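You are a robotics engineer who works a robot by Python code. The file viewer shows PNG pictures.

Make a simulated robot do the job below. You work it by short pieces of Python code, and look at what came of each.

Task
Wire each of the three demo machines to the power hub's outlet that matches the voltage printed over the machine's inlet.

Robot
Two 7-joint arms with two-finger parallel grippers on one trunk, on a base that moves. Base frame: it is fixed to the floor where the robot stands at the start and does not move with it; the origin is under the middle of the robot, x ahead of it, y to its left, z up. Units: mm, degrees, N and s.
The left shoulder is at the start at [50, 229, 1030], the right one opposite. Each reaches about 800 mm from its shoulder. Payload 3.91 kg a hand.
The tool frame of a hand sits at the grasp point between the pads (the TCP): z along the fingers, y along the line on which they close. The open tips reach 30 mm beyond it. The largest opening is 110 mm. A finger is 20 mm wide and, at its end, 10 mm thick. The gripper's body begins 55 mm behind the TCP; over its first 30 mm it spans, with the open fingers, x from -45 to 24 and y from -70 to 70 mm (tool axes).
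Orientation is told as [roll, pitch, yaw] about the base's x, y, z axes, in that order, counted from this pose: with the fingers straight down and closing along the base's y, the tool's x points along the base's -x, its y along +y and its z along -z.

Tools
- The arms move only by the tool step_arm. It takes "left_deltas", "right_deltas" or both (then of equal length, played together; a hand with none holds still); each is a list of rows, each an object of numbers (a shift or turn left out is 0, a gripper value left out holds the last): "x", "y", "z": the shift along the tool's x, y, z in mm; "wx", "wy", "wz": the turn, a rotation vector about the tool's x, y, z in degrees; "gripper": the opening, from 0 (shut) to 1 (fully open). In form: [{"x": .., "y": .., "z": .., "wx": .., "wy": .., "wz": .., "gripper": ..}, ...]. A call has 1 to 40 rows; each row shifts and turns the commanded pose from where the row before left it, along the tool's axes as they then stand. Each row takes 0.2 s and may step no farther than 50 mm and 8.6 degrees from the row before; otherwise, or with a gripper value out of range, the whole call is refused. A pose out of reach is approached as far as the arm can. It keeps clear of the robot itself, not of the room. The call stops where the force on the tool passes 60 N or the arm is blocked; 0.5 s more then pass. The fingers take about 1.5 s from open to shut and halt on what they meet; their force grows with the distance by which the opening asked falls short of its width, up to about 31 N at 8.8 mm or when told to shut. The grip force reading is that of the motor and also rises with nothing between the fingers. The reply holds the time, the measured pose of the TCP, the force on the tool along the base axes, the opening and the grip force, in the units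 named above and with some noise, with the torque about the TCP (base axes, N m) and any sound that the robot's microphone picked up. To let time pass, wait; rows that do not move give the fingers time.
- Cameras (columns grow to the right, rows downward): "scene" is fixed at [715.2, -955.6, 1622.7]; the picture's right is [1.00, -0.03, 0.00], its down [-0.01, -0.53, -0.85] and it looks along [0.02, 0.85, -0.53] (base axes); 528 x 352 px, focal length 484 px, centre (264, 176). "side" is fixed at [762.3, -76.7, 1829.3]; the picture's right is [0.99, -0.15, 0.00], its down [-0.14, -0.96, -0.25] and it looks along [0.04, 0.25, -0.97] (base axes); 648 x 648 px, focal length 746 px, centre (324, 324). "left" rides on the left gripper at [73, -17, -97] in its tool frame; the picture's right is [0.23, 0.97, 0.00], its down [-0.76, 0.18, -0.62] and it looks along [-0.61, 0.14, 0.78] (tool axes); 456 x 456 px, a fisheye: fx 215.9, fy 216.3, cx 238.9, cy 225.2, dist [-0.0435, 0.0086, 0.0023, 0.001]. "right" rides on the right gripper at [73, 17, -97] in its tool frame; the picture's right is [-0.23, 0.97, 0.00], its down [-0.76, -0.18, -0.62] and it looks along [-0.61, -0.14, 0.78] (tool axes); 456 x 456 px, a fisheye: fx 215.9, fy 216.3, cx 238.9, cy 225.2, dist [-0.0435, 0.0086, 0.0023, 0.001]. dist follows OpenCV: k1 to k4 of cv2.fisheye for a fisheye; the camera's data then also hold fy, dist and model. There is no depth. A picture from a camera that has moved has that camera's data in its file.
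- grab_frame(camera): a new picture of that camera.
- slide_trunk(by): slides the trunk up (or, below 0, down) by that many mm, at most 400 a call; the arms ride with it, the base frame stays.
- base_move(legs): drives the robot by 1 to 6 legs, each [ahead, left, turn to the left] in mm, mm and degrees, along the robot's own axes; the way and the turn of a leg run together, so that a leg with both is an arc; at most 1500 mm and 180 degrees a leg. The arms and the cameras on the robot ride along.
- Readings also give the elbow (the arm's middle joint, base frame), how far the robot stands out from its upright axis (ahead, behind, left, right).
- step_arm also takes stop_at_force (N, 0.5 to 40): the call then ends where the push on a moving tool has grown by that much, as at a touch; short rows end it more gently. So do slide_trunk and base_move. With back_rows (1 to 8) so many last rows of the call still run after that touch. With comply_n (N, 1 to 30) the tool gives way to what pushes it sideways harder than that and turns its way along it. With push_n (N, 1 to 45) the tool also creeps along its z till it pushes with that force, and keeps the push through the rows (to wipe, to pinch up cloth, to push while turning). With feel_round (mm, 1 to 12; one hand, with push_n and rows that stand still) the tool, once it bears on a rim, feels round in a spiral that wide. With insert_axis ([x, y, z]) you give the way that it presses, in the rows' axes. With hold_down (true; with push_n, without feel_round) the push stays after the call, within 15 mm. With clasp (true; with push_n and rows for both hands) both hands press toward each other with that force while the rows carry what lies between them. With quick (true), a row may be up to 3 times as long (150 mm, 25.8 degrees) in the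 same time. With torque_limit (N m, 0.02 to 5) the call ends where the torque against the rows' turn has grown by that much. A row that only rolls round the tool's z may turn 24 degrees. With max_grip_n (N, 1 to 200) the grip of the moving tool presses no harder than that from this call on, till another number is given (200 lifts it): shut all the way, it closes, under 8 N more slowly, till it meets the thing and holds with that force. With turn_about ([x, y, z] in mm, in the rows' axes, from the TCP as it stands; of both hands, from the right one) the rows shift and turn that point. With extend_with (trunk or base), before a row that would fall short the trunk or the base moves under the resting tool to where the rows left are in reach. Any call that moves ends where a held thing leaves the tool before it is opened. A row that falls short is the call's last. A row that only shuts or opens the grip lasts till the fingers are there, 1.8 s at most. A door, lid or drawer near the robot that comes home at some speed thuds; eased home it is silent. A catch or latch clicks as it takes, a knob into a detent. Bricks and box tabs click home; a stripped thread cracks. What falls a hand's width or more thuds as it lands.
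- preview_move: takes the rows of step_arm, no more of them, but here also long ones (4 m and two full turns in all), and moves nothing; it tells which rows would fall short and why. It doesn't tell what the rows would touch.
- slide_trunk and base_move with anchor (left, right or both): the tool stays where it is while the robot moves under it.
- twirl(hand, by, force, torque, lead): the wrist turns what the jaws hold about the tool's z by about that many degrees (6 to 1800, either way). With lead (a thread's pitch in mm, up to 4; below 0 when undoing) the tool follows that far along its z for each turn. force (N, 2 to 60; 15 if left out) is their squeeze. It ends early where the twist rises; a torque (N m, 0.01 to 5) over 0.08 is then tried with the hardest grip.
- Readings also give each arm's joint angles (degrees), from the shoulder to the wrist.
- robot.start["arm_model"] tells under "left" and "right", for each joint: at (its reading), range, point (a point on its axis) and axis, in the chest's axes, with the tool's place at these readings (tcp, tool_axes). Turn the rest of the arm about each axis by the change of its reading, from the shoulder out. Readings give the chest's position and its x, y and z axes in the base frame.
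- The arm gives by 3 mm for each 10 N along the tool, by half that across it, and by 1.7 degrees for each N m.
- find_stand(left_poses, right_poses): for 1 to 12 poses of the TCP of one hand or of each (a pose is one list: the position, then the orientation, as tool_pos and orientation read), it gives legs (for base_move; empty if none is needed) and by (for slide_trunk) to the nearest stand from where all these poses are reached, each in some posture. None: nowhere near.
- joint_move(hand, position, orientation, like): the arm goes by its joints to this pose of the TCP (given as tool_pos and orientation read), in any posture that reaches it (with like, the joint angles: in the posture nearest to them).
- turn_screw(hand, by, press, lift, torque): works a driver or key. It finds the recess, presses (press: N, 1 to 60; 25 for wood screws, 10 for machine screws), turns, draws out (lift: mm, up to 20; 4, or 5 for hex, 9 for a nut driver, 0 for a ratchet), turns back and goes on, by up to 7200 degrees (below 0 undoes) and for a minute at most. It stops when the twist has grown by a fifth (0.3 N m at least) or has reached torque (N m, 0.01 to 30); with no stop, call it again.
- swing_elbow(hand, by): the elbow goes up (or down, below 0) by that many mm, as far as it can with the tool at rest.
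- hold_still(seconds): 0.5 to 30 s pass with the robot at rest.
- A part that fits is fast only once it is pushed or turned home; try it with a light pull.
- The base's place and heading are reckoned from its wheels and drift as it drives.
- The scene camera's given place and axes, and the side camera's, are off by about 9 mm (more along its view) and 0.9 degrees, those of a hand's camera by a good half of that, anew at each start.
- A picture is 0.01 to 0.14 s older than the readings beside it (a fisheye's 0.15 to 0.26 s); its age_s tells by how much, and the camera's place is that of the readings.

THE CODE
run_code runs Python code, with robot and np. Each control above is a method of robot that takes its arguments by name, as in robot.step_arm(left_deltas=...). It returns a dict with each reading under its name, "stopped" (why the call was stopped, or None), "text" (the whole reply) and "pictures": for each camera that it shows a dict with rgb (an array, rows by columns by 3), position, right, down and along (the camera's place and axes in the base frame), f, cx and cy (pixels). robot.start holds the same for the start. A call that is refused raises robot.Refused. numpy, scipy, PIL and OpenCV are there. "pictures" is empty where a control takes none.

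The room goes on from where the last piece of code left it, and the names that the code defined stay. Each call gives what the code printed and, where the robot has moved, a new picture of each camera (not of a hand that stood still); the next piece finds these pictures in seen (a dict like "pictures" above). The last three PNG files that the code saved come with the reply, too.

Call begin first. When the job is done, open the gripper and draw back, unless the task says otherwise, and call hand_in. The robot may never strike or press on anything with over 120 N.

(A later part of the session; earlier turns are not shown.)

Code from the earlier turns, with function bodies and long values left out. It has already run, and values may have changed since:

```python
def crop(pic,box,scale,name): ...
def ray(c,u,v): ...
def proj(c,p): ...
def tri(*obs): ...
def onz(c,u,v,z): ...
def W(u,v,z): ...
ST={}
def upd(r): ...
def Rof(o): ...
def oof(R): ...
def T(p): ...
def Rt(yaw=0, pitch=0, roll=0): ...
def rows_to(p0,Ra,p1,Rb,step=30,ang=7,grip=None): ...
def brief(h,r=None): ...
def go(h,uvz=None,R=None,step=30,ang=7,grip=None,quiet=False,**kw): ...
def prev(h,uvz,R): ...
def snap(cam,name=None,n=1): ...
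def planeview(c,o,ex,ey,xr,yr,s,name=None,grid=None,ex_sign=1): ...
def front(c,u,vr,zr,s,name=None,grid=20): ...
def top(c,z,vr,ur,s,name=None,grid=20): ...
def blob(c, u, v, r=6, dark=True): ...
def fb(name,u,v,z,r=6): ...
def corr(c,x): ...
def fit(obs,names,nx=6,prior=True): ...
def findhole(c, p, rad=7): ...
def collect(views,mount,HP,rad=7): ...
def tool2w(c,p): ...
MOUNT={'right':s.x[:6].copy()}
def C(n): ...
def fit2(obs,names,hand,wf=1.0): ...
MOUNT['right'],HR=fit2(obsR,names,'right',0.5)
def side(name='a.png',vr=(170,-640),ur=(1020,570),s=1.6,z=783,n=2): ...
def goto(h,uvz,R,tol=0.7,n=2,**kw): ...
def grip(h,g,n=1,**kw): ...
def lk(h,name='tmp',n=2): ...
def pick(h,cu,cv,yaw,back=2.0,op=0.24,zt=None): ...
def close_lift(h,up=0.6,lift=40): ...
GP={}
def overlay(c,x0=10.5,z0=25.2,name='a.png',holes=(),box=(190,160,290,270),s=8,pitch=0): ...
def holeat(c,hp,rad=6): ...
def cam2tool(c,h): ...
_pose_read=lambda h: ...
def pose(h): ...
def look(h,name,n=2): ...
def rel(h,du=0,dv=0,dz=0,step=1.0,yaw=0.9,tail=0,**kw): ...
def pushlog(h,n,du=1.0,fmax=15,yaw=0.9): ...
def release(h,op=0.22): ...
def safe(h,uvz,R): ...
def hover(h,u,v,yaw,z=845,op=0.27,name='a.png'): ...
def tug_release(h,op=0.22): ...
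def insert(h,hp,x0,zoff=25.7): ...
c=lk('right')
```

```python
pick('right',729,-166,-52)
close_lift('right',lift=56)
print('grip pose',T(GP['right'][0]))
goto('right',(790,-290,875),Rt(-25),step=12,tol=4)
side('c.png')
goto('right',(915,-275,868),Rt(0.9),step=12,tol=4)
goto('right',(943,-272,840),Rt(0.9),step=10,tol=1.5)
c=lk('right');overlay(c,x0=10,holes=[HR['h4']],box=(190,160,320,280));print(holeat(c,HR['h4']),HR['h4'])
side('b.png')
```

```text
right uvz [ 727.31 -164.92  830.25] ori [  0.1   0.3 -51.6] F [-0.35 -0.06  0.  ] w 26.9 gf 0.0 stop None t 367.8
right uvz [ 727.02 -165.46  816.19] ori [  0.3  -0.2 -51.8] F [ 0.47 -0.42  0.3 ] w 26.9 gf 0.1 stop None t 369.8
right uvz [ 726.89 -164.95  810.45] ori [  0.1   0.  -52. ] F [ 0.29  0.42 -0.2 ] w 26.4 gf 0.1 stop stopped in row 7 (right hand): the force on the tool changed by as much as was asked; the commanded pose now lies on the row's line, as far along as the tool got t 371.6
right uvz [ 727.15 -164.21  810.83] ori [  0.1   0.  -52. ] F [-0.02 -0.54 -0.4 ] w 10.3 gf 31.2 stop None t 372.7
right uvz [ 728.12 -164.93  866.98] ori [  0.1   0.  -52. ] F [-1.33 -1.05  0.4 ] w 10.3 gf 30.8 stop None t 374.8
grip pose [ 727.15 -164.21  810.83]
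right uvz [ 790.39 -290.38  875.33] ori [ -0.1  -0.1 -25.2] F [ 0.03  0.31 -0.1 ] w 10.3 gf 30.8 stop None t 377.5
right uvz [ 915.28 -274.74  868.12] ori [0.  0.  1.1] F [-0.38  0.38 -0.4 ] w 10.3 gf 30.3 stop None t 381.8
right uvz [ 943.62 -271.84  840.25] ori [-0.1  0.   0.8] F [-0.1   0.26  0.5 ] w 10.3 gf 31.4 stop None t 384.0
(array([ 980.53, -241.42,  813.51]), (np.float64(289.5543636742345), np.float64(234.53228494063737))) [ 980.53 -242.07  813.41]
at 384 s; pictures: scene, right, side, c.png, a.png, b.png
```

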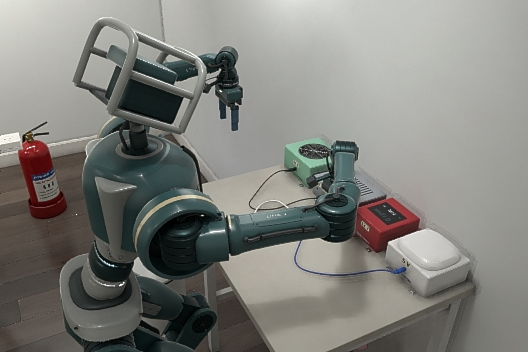

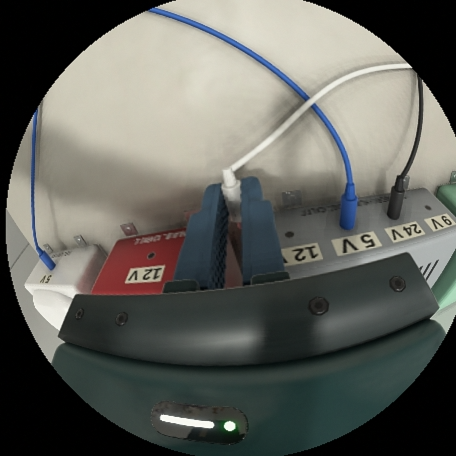

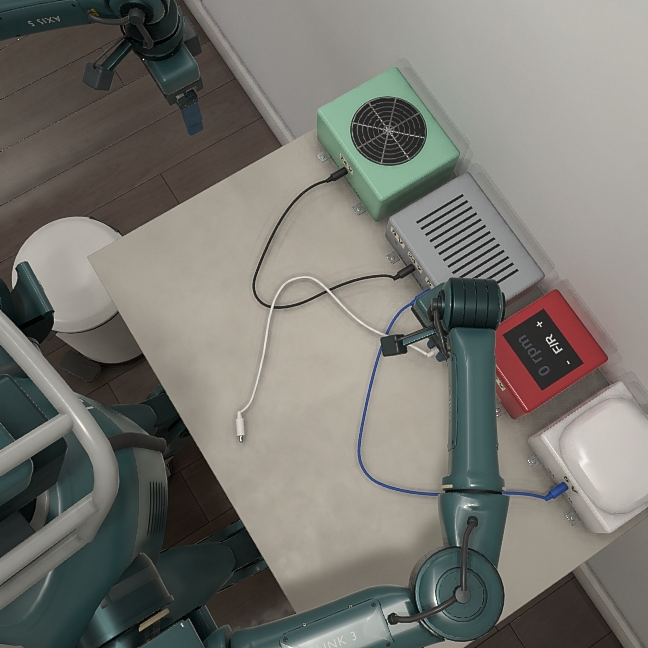

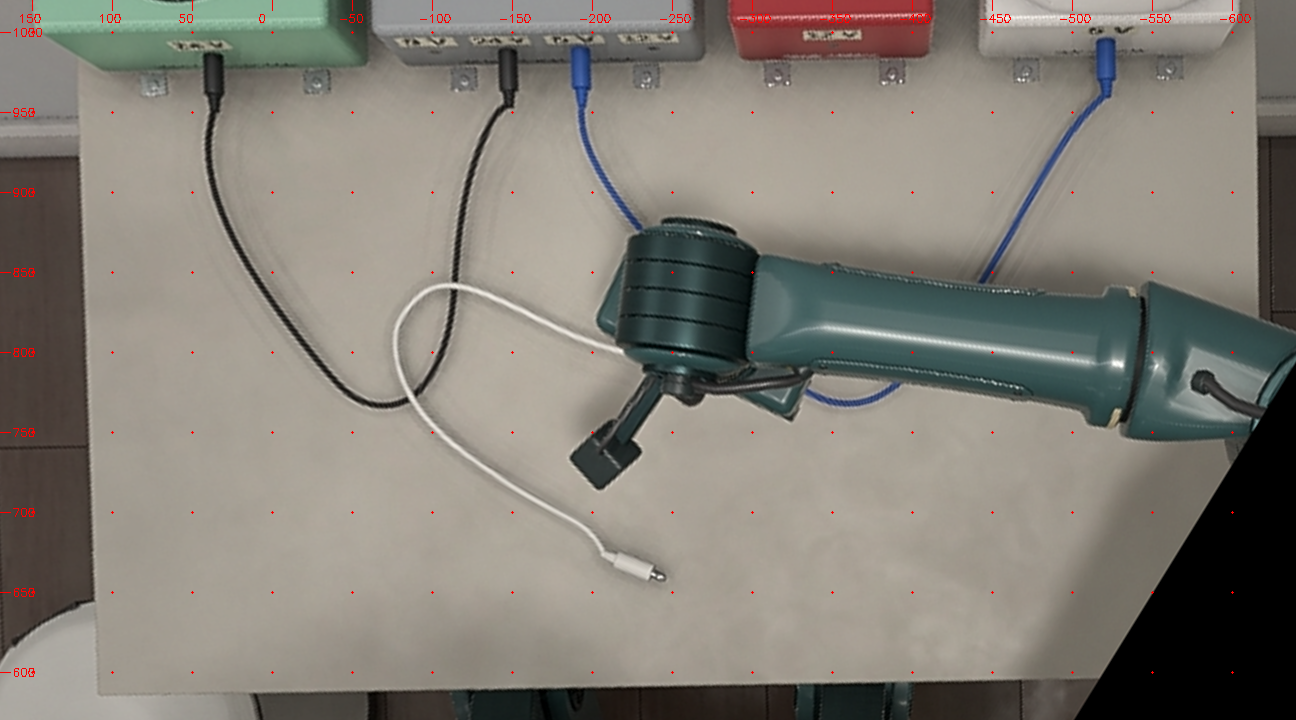

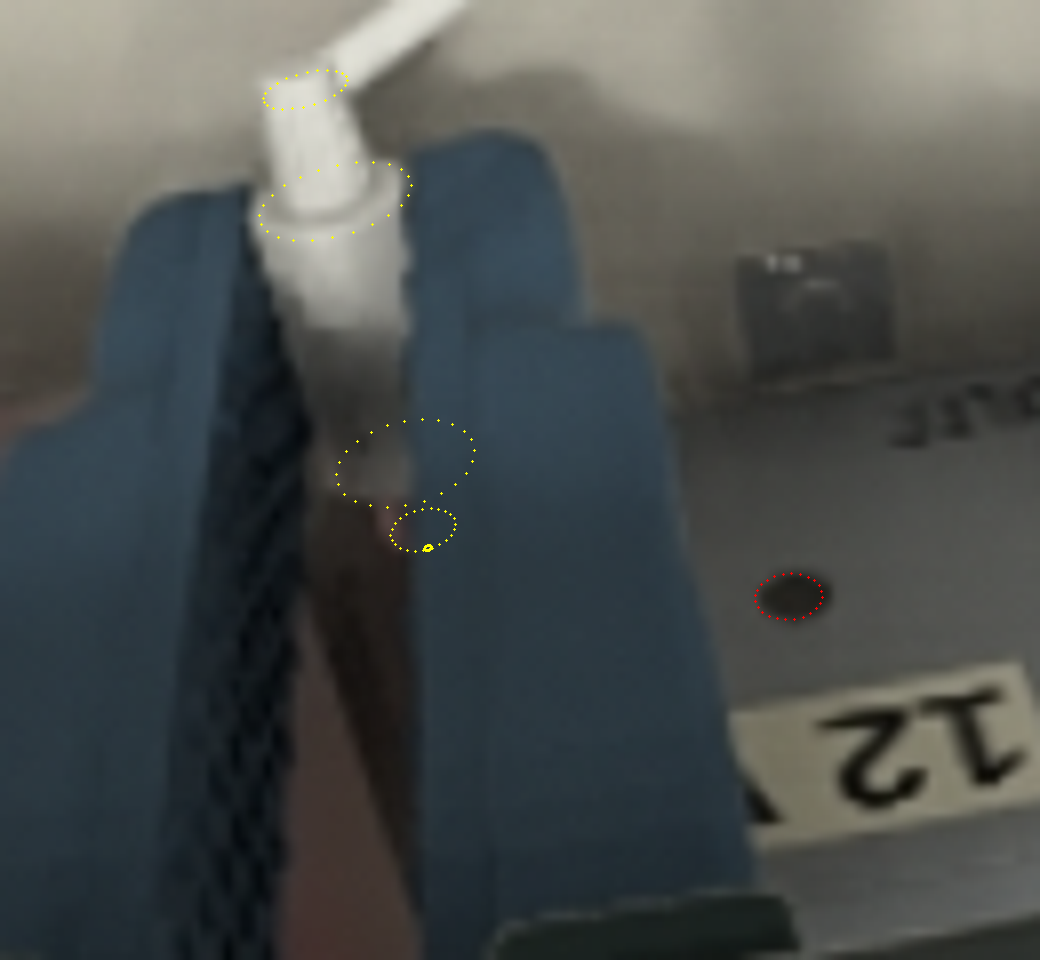

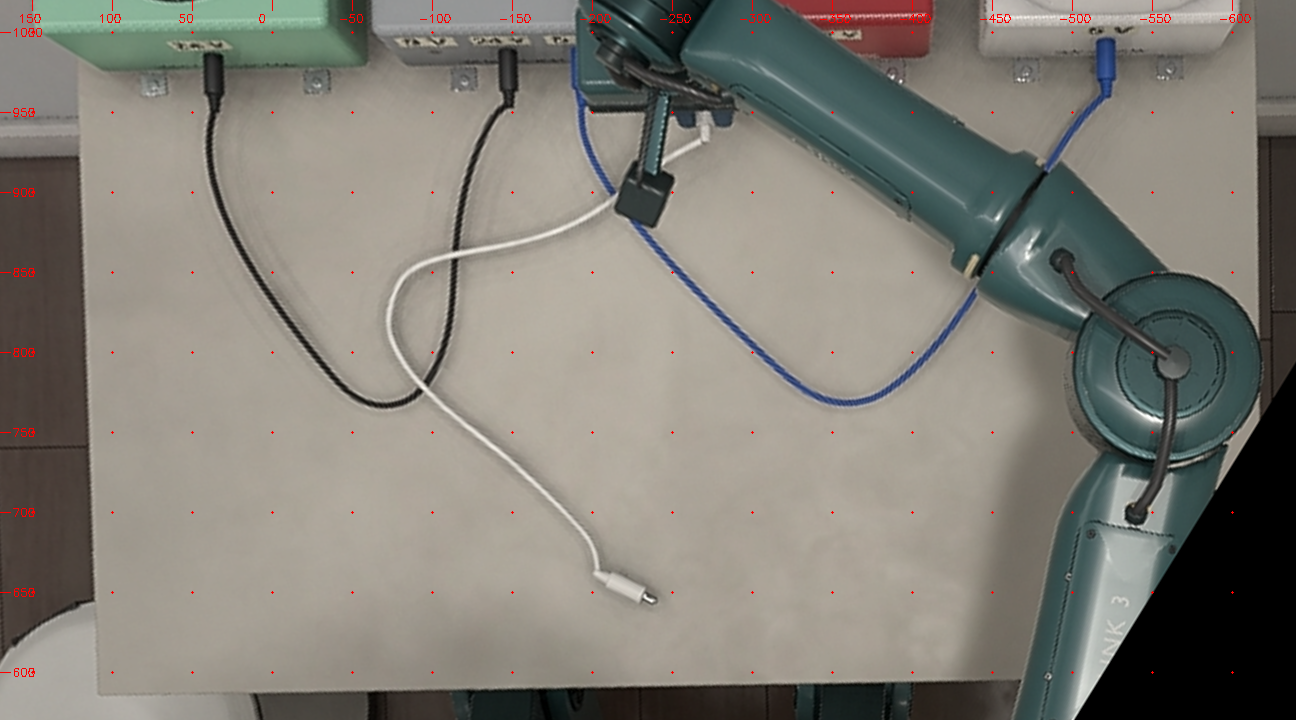

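```python
insert('right',np.array([980.5,-241.7,813.8]),10.3)
```

```text
right uvz [ 948.68 -241.49  839.83] ori [-0.2  0.1  1.2] F [-0.54  0.02 -0.9 ] w 10.3 gf 30.9 stop None t 385.6
right uvz [ 959.85 -241.21  839.64] ori [-0.2  0.2  1.3] F [ 1.92  0.14 -0.3 ] w 10.3 gf 30.9 stop stopped in row 15 (right hand): the force on the tool changed by as much as was asked; the commanded pose now lies on the row's line, as far along as the tool got t 389.1
   > right joints allow a turn about the tool's z of: [300.0, -40.0]
   > stopped in row 15 (right hand): the force on the tool changed by as much as was asked; the commanded pose now lies on the row's line, as far along as the tool got
expect mouth 959.5 seat 966.3
0 [ 959.65 -241.88  839.44] F [-2.63  0.71  0.2 ] M [-0.   0.1  0. ] []
1 [ 959.69 -241.89  839.5 ] F [-3.67  1.6   0.4 ] M [-0.04  0.06  0.04] []
2 [ 959.99 -241.88  839.47] F [-5.17 -1.34 -0.2 ] M [ 0.01  0.16 -0.04] []
3 [ 961.7  -241.69  840.46] F [-7.2  -0.24  0.5 ] M [-0.03  0.16 -0.01] []
4 [ 961.34 -240.99  839.61] F [-7.9  -1.35  0.5 ] M [0.   0.23 0.01] []
5 [ 961.34 -240.96  839.6 ] F [-8.11 -0.82  0.6 ] M [-0.02  0.23 -0.03] []
6 [ 962.73 -241.82  840.75] F [-9.82 -2.26  1.5 ] M [-0.06  0.22 -0.02] []
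7 [ 965.05 -241.35  840.12] F [-8.23 -0.11 -0.4 ] M [-0.02  0.21 -0.03] []
8 [ 965.45 -240.78  840.82] F [-8.47 -0.66  1.1 ] M [-0.06  0.2   0.02] ['heard: snap']
9 [ 966.21 -241.56  840.45] F [-9.56 -0.41 -0.3 ] M [0.   0.23 0.  ] []
10 [ 966.32 -241.92  840.62] F [-10.8  -1.5   0.7] M [-0.03  0.28 -0.05] []
11 [ 966.81 -240.98  840.39] F [-14.15  -1.67   0.7 ] M [-0.06  0.31 -0.03] []
at 400 s; pictures: scene, right, side, b.png
```

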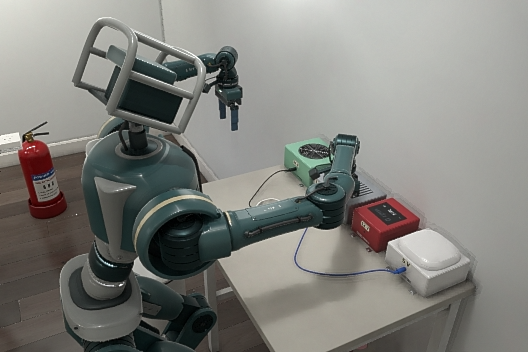

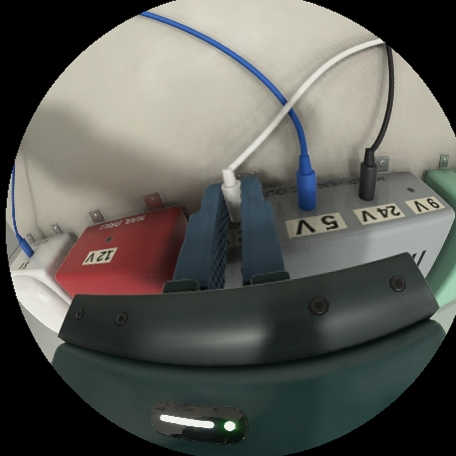

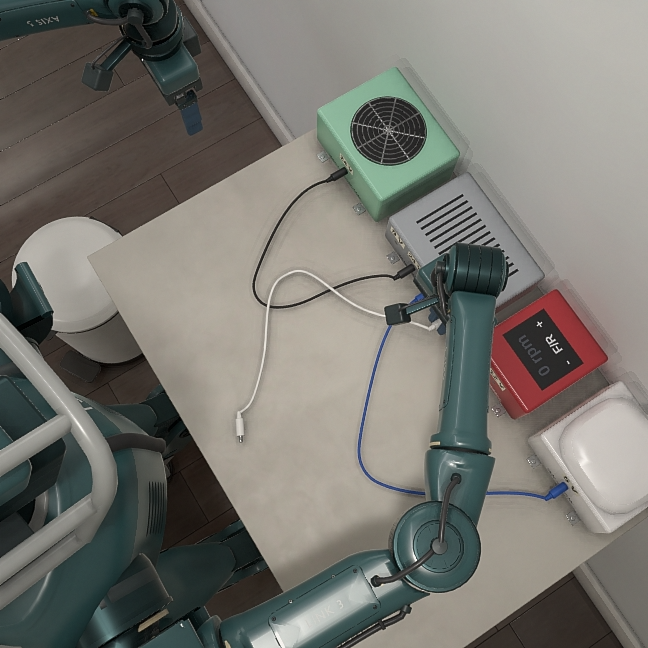

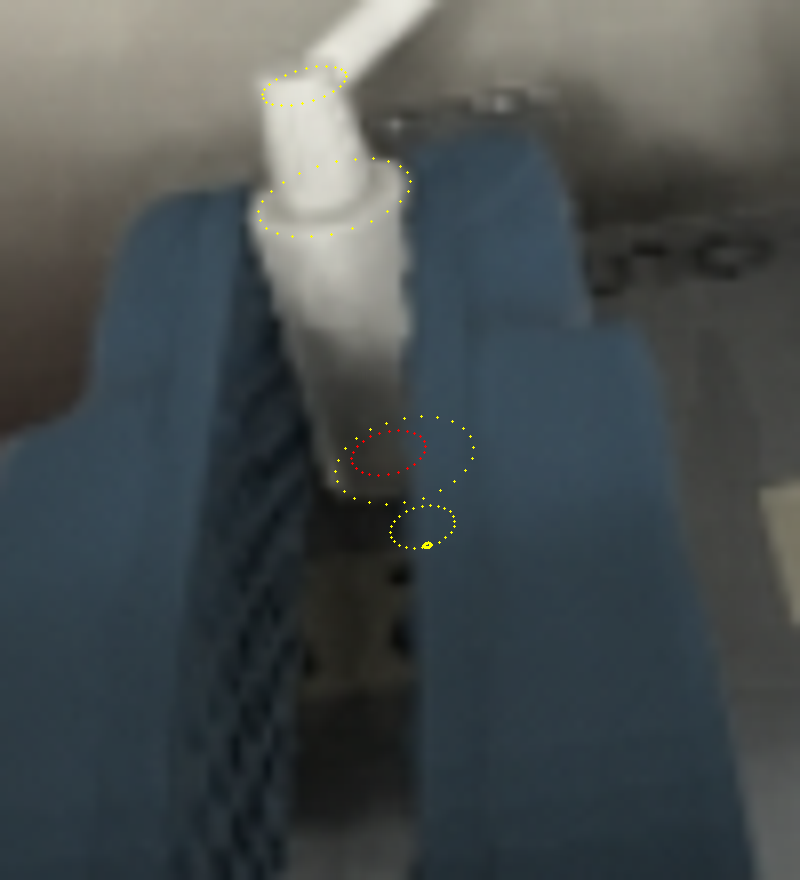

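```python
tug_release('right')
go('right',(850,-400,930),Rt(-40))
side('a.png')
prev('right',(655,-220,845),Rt(-120))
print(T(ST['chest position']))
```

```text
pull
0 [ 966.48 -241.08  840.27] F [-11.08  -2.14   0.7 ] M [-0.05  0.25 -0.06] []
0 [ 966.49 -241.09  840.28] F [-11.62  -2.12   0.5 ] M [-0.07  0.28 -0.08] []
0 [ 967.11 -240.82  840.21] F [-8.73 -0.   -0.8 ] M [-0.03  0.21 -0.02] []
0 [ 965.87 -241.29  840.09] F [-5.99 -0.98 -0.6 ] M [-0.01  0.11 -0.02] []
0 [ 965.92 -241.32  840.25] F [-2.8  -0.41 -0.5 ] M [-0.01  0.1   0.04] []
0 [ 965.92 -241.36  840.26] F [-2.1  0.7 -0.4] M [-0.    0.04  0.01] []
0 [ 966.44 -241.71  840.46] F [ 1.65  1.03 -0.1 ] M [ 0.06 -0.01  0.02] []
0 [ 966.55 -241.16  840.06] F [ 3.21  1.11 -0.1 ] M [ 0.04 -0.06 -0.02] []
reseat
0 [ 966.57 -241.22  840.12] F [ 0.55 -0.24  0.  ] M [-0.02 -0.04 -0.01] []
1 [ 966.8  -241.29  840.79] F [-3.79 -1.18  1.3 ] M [ 0.01  0.05 -0.05] []
2 [ 965.95 -242.01  840.77] F [-4.95 -0.35  0.8 ] M [-0.02  0.15 -0.03] []
3 [ 966.36 -240.97  840.53] F [-7.71  0.09  0.  ] M [-0.02  0.17 -0.06] []
0 [ 966.34 -240.92  840.5 ] F [-5.46 -1.    1.2 ] M [-0.05  0.12 -0.03] []
1 [ 966.49 -242.02  839.96] F [-3.52 -0.32 -0.6 ] M [-0.03  0.1   0.01] []
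right uvz [ 967.62 -242.78  841.11] ori [0.  0.  1.3] F [0.26 0.1  0.  ] w 24.7 gf 0.0 stop None t 413.5
right uvz [ 962.04 -240.59  844.22] ori [0.  0.1 1.4] F [-0.25 -0.33 -0.7 ] w 24.7 gf 0.1 stop None t 414.4
   > right joints allow a turn about the tool's z of: [300.0, -40.0]
right uvz [ 952.75 -240.91  887.65] ori [0.1 0.  1.3] F [ 0.27  0.86 -0.1 ] w 24.7 gf 0.0 stop None t 415.9
   > right joints allow a turn about the tool's z of: [300.0, -40.0]
right uvz [ 847.96 -402.14  931.19] ori [  0.2   0.  -40.4] F [ 0.09 -0.04  0.7 ] w 24.7 gf 0.1 stop None t 417.7
   > right joints allow a turn about the tool's z of: [250.0, -90.0]
every row is in reach
[ 406.26 -211.1  1032.4 ]
at 418 s; pictures: scene, right, side, a.png
```

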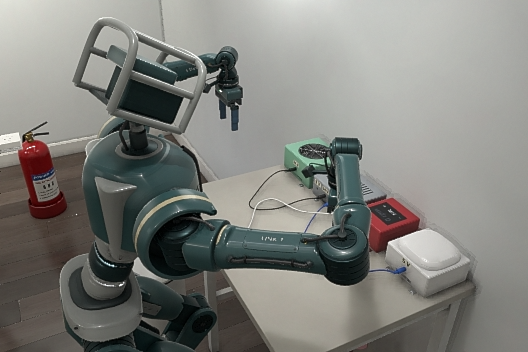

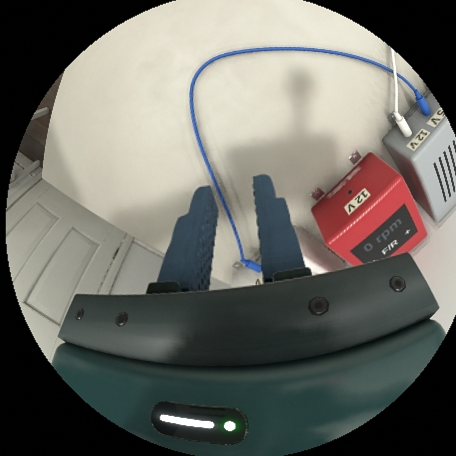

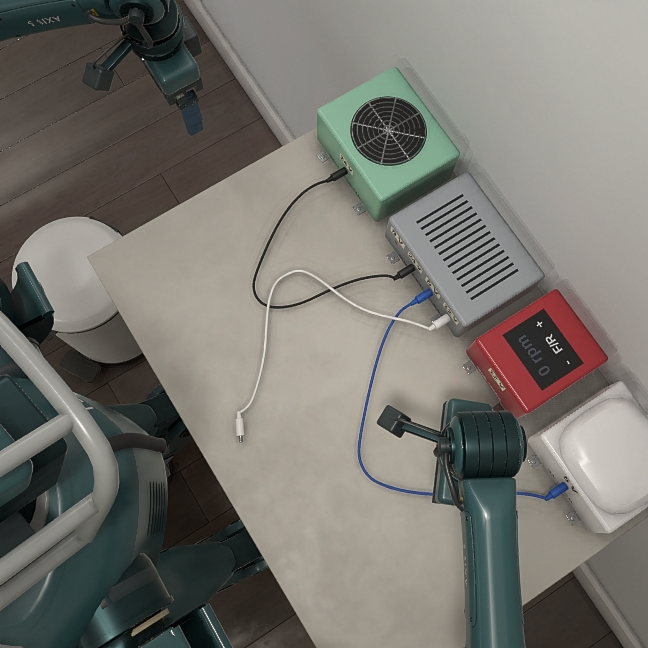

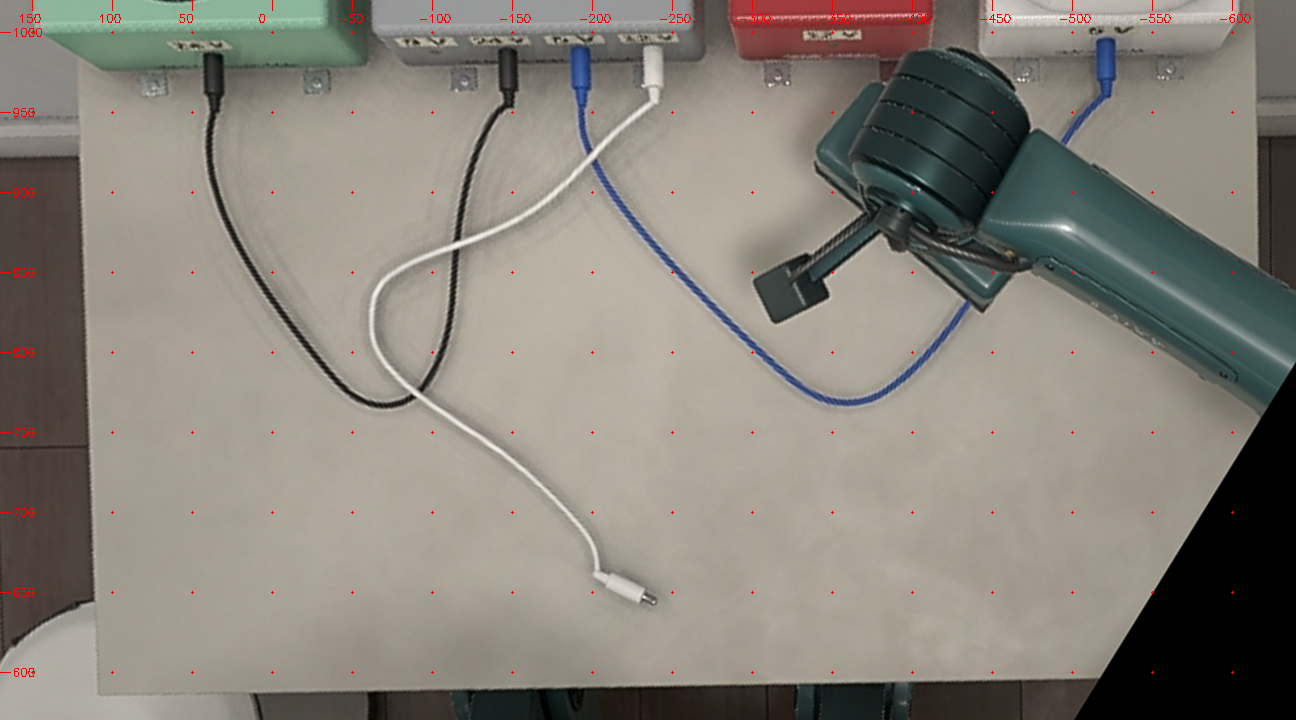

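```python
go('right',(720,-260,900),Rt(-100))
hover('right',654,-219,-120)
```

```text
right uvz [ 720.05 -261.17  898.93] ori [ -0.1  -0.4 -99.7] F [-0.29 -0.42 -0.4 ] w 24.7 gf 0.1 stop None t 419.9
   > right joints allow a turn about the tool's z of: [210.0, -190.0]
right uvz [ 655.63 -219.86  844.88] ori [  -0.2    0.  -119.8] F [ 0.72 -0.1  -0.7 ] w 29.6 gf 0.1 stop None t 422.1
at 423 s; pictures: scene, right, side, a.png
```

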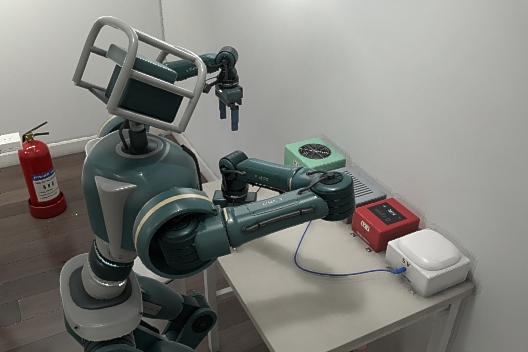

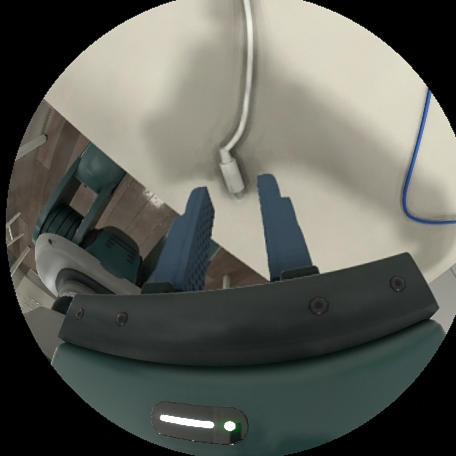

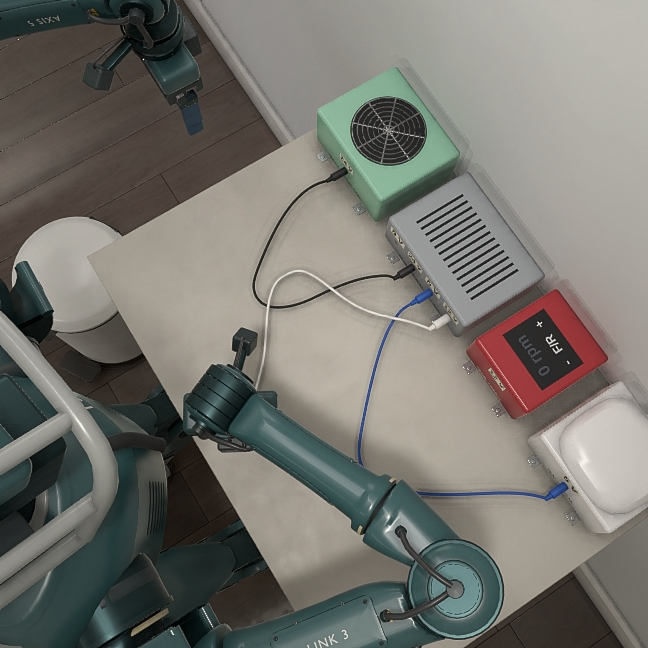

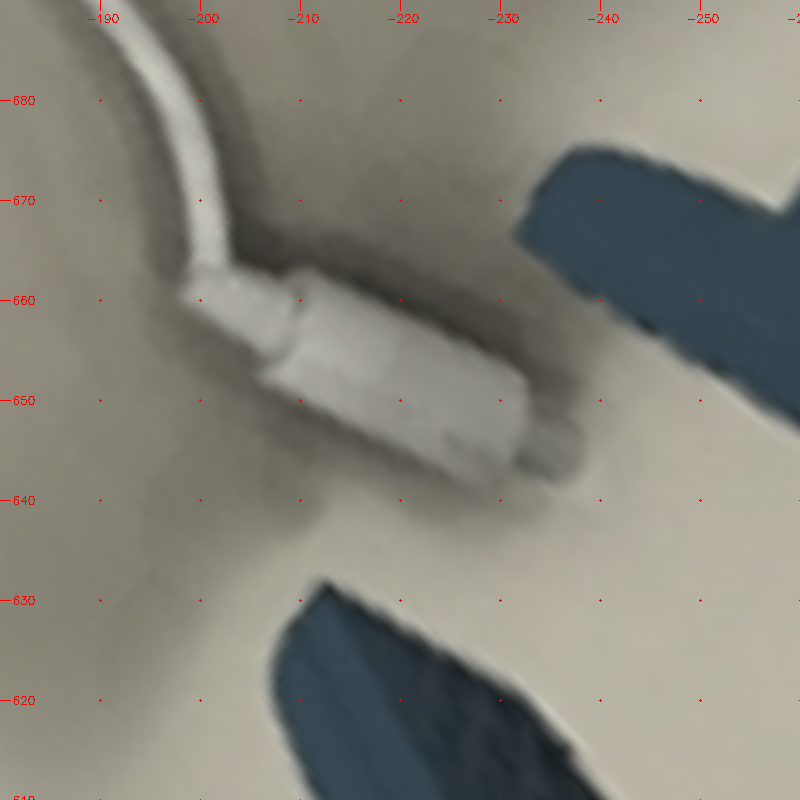

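```python
pick('right',652.3,-219.1,-116)
close_lift('right',lift=56)
print('grip pose',T(GP['right'][0]))
safe('right',(740,-360,875),Rt(-70))
goto('right',(740,-360,875),Rt(-70),step=12,tol=4)
goto('right',(880,-400,870),Rt(0.9),step=12,tol=4)
goto('right',(943,-381,840),Rt(0.9),step=10,tol=1.5)
c=lk('right');overlay(c,x0=10,holes=[HR['r']],box=(190,160,320,280));print(holeat(c,HR['r']),HR['r'])
side('b.png')
```

```text
right uvz [ 653.63 -216.79  829.93] ori [   0.2    0.  -116.2] F [0.98 0.01 0.4 ] w 26.6 gf 0.1 stop None t 423.5
right uvz [ 652.93 -218.    814.01] ori [   0.1   -0.3 -116.1] F [ 0.19 -0.3   0.4 ] w 26.6 gf 0.1 stop None t 425.6
right uvz [ 652.8  -217.81  810.41] ori [   0.    -0.2 -116.1] F [ 0.47 -0.42  2.1 ] w 26.6 gf 0.1 stop stopped in row 7 (right hand): the force on the tool changed by as much as was asked; the commanded pose now lies on the row's line, as far along as the tool got t 427.4
right uvz [ 651.82 -216.42  809.87] ori [   0.    -0.2 -116.1] F [0.2  0.46 1.1 ] w 10.6 gf 31.3 stop None t 428.5
right uvz [ 653.56 -214.85  867.95] ori [   0.    -0.2 -116.1] F [-0.2  -0.46  0.4 ] w 10.6 gf 30.8 stop None t 430.5
grip pose [ 651.82 -216.42  809.87]
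right uvz [ 740.91 -361.    873.15] ori [  0.    0.4 -70.2] F [ 0.23 -0.21  0.2 ] w 10.6 gf 31.2 stop None t 434.9
right uvz [ 878.5  -398.67  871.33] ori [-0.1  0.   1.3] F [ 0.6   0.61 -1.  ] w 10.6 gf 31.3 stop None t 437.9
right uvz [ 942.77 -381.7   838.96] ori [0.  0.  0.6] F [-0.68  0.19  0.2 ] w 10.6 gf 31.4 stop None t 440.4
(array([ 981.18, -350.18,  812.95]), (np.float64(290.93788976908814), np.float64(237.9252486094724))) [ 981.18 -350.85  814.09]
at 441 s; pictures: scene, right, side, a.png, b.png
```

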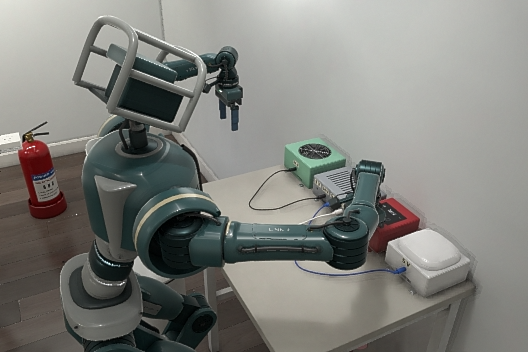

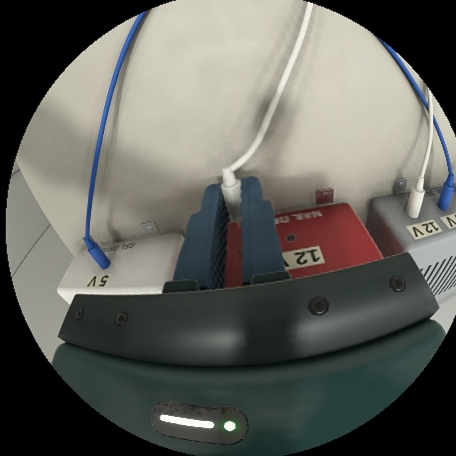

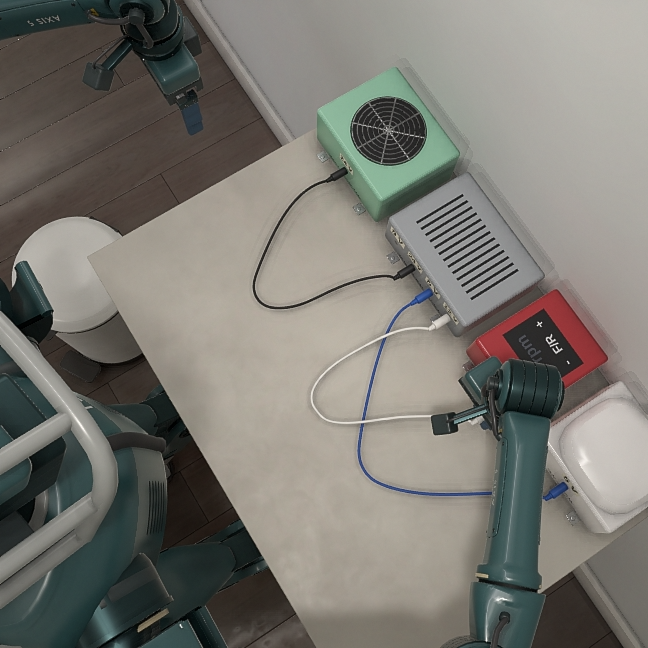

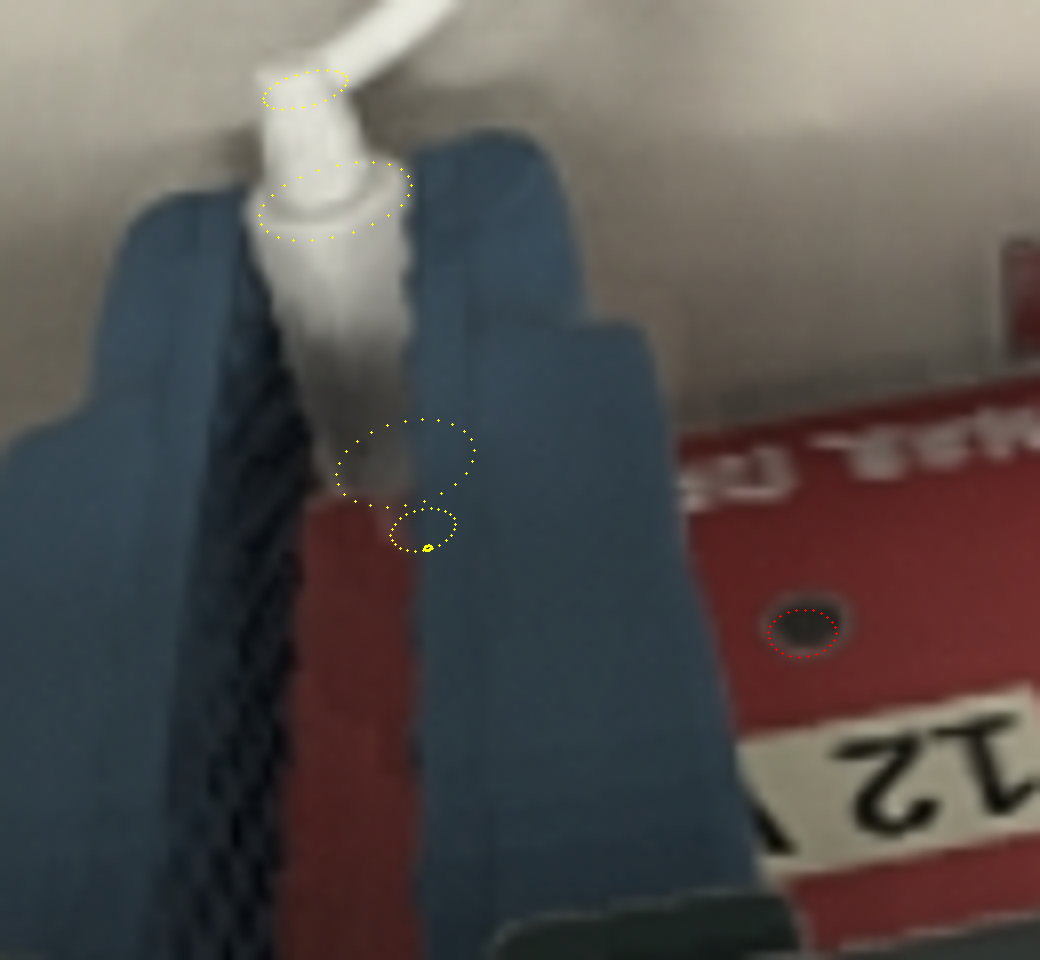

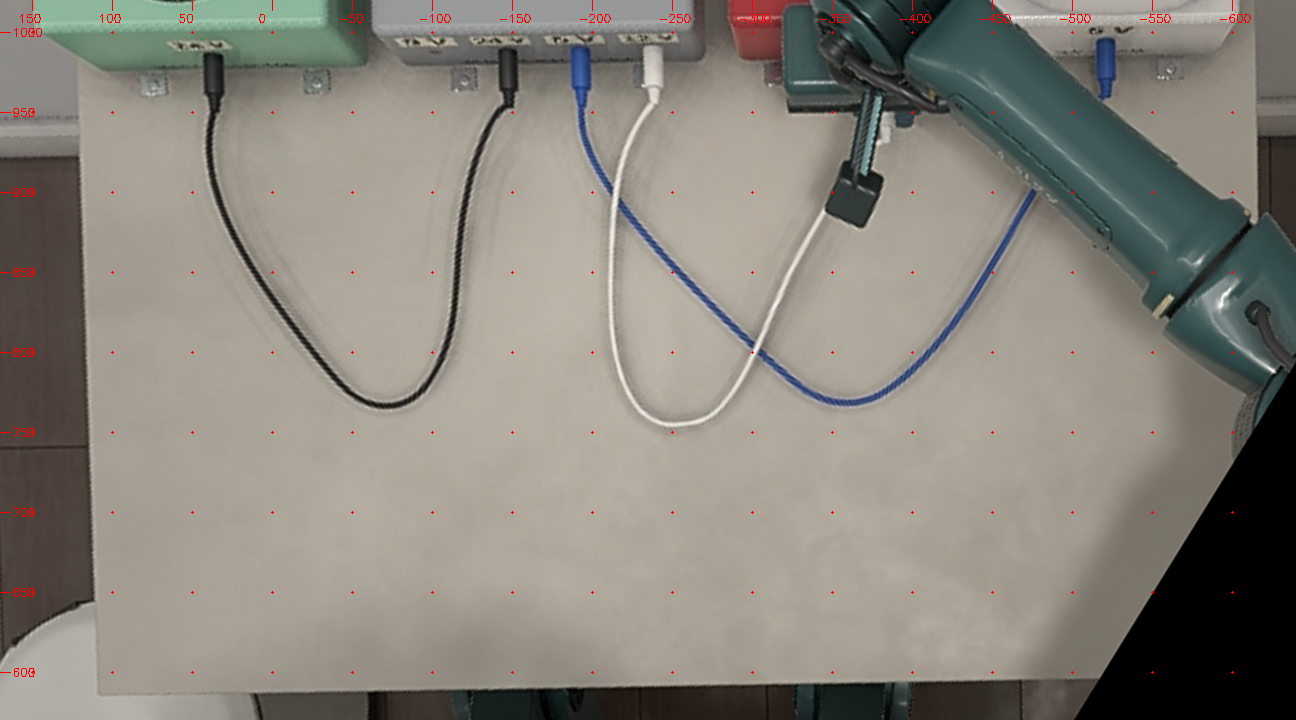

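```python
insert('right',np.array([981.2,-350.5,813.9]),10.6)
```

```text
right uvz [ 948.23 -350.97  839.64] ori [0.  0.  0.6] F [ 0.6   1.37 -0.2 ] w 10.6 gf 30.4 stop None t 443.2
right uvz [ 961.16 -350.83  838.98] ori [0.  0.4 0.7] F [0.37 0.6  0.1 ] w 10.6 gf 30.9 stop stopped in row 17 (right hand): the force on the tool changed by as much as was asked; the commanded pose now lies on the row's line, as far along as the tool got t 447.0
   > right joints allow a turn about the tool's z of: [300.0, -30.0]
   > stopped in row 17 (right hand): the force on the tool changed by as much as was asked; the commanded pose now lies on the row's line, as far along as the tool got
expect mouth 960.5000000000001 seat 967.3000000000001
0 [ 961.19 -351.11  839.25] F [-2.67  0.62  1.  ] M [ 0.01  0.05 -0.03] []
1 [ 962.71 -350.69  839.04] F [-5.46  0.75  0.1 ] M [0.01 0.06 0.  ] []
2 [ 963.1  -350.16  839.5 ] F [-5.83 -0.62  0.2 ] M [-0.    0.14  0.01] []
3 [ 962.97 -350.07  839.87] F [-7.18  1.06  0.6 ] M [0.   0.18 0.01] []
4 [ 963.56 -350.33  838.93] F [-7.76 -0.54 -1.  ] M [ 0.01  0.23 -0.02] []
5 [ 964.19 -350.56  839.36] F [-9.91 -1.45  1.5 ] M [-0.06  0.22 -0.04] []
6 [ 964.61 -350.51  839.42] F [-11.14  -2.01   0.3 ] M [-0.    0.22 -0.04] []
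7 [ 966.77 -349.94  838.59] F [-7.09 -0.5  -1.4 ] M [-0.03  0.21 -0.03] []
8 [ 967.37 -349.89  838.61] F [-8.48 -1.42 -0.7 ] M [-0.03  0.21 -0.04] ['heard: snap']
9 [ 968.68 -349.83  839.74] F [-9.11 -1.37 -0.8 ] M [-0.04  0.24  0.  ] []
10 [ 969.04 -349.91  839.7 ] F [-11.46  -1.    -0.6 ] M [-0.07  0.24 -0.04] []
11 [ 969.03 -349.91  839.69] F [-11.8   -1.28  -0.4 ] M [-0.05  0.21  0.  ] []
12 [ 969.01 -350.67  840.08] F [-14.42  -0.79  -0.3 ] M [ 0.01  0.29 -0.03] []
at 459 s; pictures: scene, right, side, b.png
```

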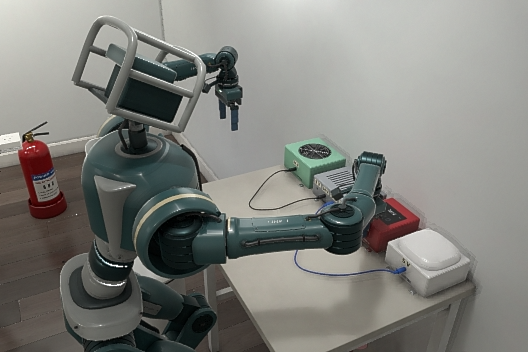

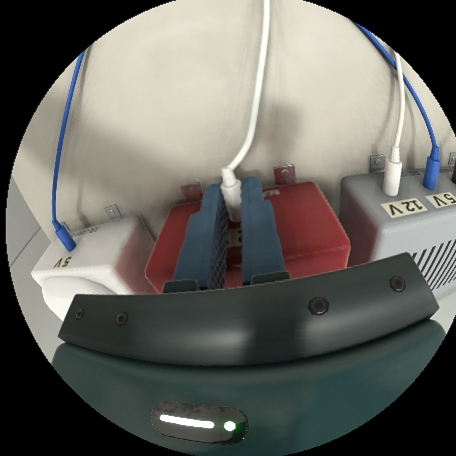

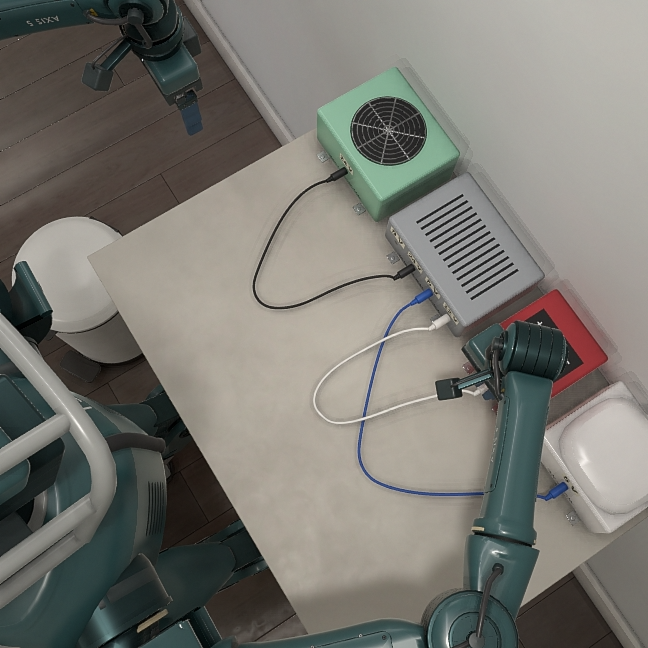

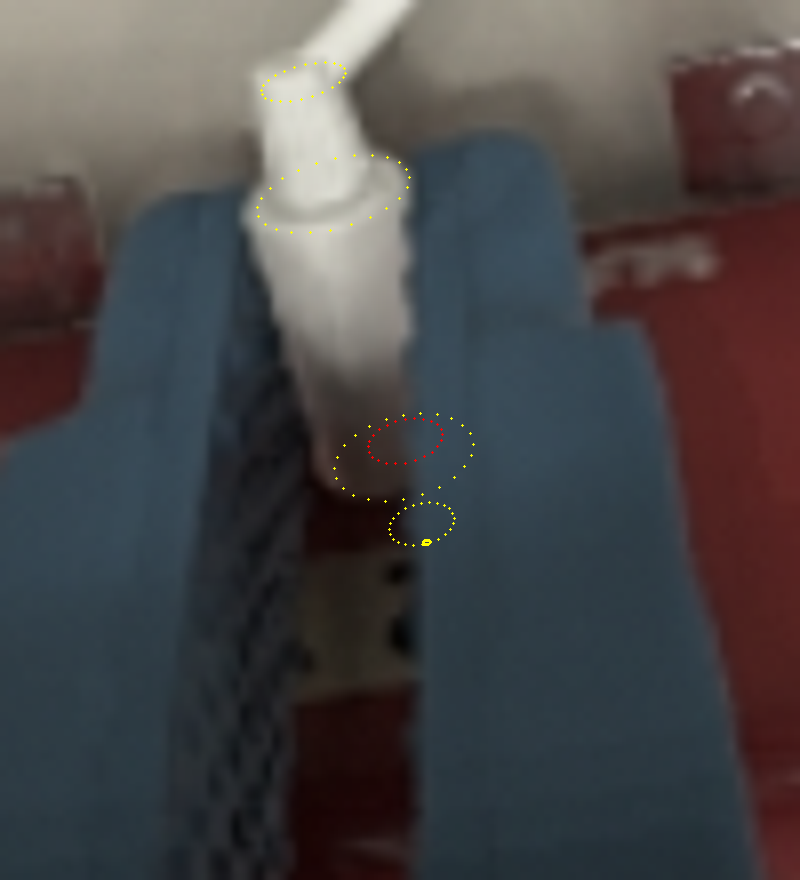

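```python
tug_release('right')
go('right',(930,-275,910),Rt(0),grip=1)
c=lk('right','fin');top(c,814,(-110,-420),(1010,920),4,'b.png',20)
go('right',(760,-620,1030),Rt(0))
grip('left',1)
upd(robot.hold_still(seconds=5))
c=side('a.png')
c=corr(snap('side',None,4),MOUNT['side']);top(c,814,(80,-570),(1010,920),2.4,'c.png',50)
```

```text
pull
0 [ 968.97 -350.67  840.11] F [-12.13  -1.79  -1.2 ] M [-0.01  0.25 -0.05] []
0 [ 968.86 -349.94  840.02] F [-11.89  -2.23  -0.3 ] M [-0.03  0.25 -0.04] []
0 [ 968.6  -350.99  838.95] F [-7.97  1.74 -1.6 ] M [-0.04  0.19  0.01] []
0 [ 968.58 -351.02  838.96] F [-8.61 -0.71 -0.4 ] M [0.01 0.22 0.  ] []
0 [ 968.22 -350.05  839.87] F [-5.02  0.99 -0.4 ] M [-0.01  0.12  0.01] []
0 [ 968.24 -350.05  839.87] F [-2.37  0.82 -2.  ] M [0.01 0.14 0.01] []
0 [ 968.52 -350.61  839.59] F [-0.65  1.27 -2.5 ] M [-0.    0.07 -0.01] []
0 [ 968.52 -350.6   839.59] F [ 0.26  0.1  -3.3 ] M [0.02 0.07 0.01] []
0 [ 968.2  -351.01  839.33] F [ 1.94 -0.3  -3.8 ] M [-0.02  0.02  0.02] []
0 [ 968.31 -350.63  839.95] F [ 5.94  1.11 -3.5 ] M [ 0.01 -0.1   0.01] []
reseat
0 [ 968.26 -350.31  839.63] F [ 3.78  2.17 -3.3 ] M [ 0.04 -0.08  0.02] []
1 [ 968.75 -350.4   839.33] F [ 2.31  1.28 -3.  ] M [ 0.05 -0.02  0.05] []
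2 [ 968.42 -350.52  839.8 ] F [-2.02  0.88 -2.  ] M [0.02 0.07 0.04] []
3 [ 968.4  -350.53  839.85] F [-2.02  0.88 -2.4 ] M [0.05 0.1  0.02] []
4 [ 968.35 -350.37  840.28] F [-7.6  -0.17 -0.1 ] M [-0.01  0.15 -0.04] []
0 [ 968.35 -350.37  840.28] F [-6.41  0.07 -0.1 ] M [-0.    0.14 -0.02] []
1 [ 968.31 -350.34  840.22] F [-3.15 -0.48 -2.4 ] M [-0.    0.14  0.01] []
right uvz [ 968.43 -350.42  840.41] ori [0.  0.3 0.7] F [-0.73  0.32 -0.5 ] w 25.0 gf 0.1 stop None t 475.4
right uvz [ 963.91 -350.2   844.05] ori [0.  0.3 0.7] F [-0.31  0.79 -0.3 ] w 25.0 gf 0.1 stop None t 476.3
   > right joints allow a turn about the tool's z of: [300.0, -30.0]
right uvz [ 953.19 -352.18  888.98] ori [0.  0.3 0.7] F [ 0.14 -0.17  0.  ] w 25.0 gf 0.1 stop None t 477.8
   > right joints allow a turn about the tool's z of: [300.0, -40.0]
right uvz [ 929.65 -273.32  910.05] ori [-0.1 -0.3  0.1] F [-0.63  0.06  1.  ] w 105.4 gf 1.2 stop None t 478.9
   > right joints allow a turn about the tool's z of: [300.0, -50.0]
right uvz [ 758.05 -620.98 1028.07] ori [ 0.5  0.  -0.3] F [ 0.26  0.1  -0.5 ] w 109.9 gf 0.0 stop None t 482.6
   > right joints allow a turn about the tool's z of: [320.0, -20.0]
left uvz [799.77 170.76 979.62] ori [-0.1  0.1  0. ] F [ 0.35  0.06 -0.3 ] w 109.6 gf 0.0 stop None t 483.1
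at 488 s; pictures: scene, right, left, side, b.png, a.png, c.png
```

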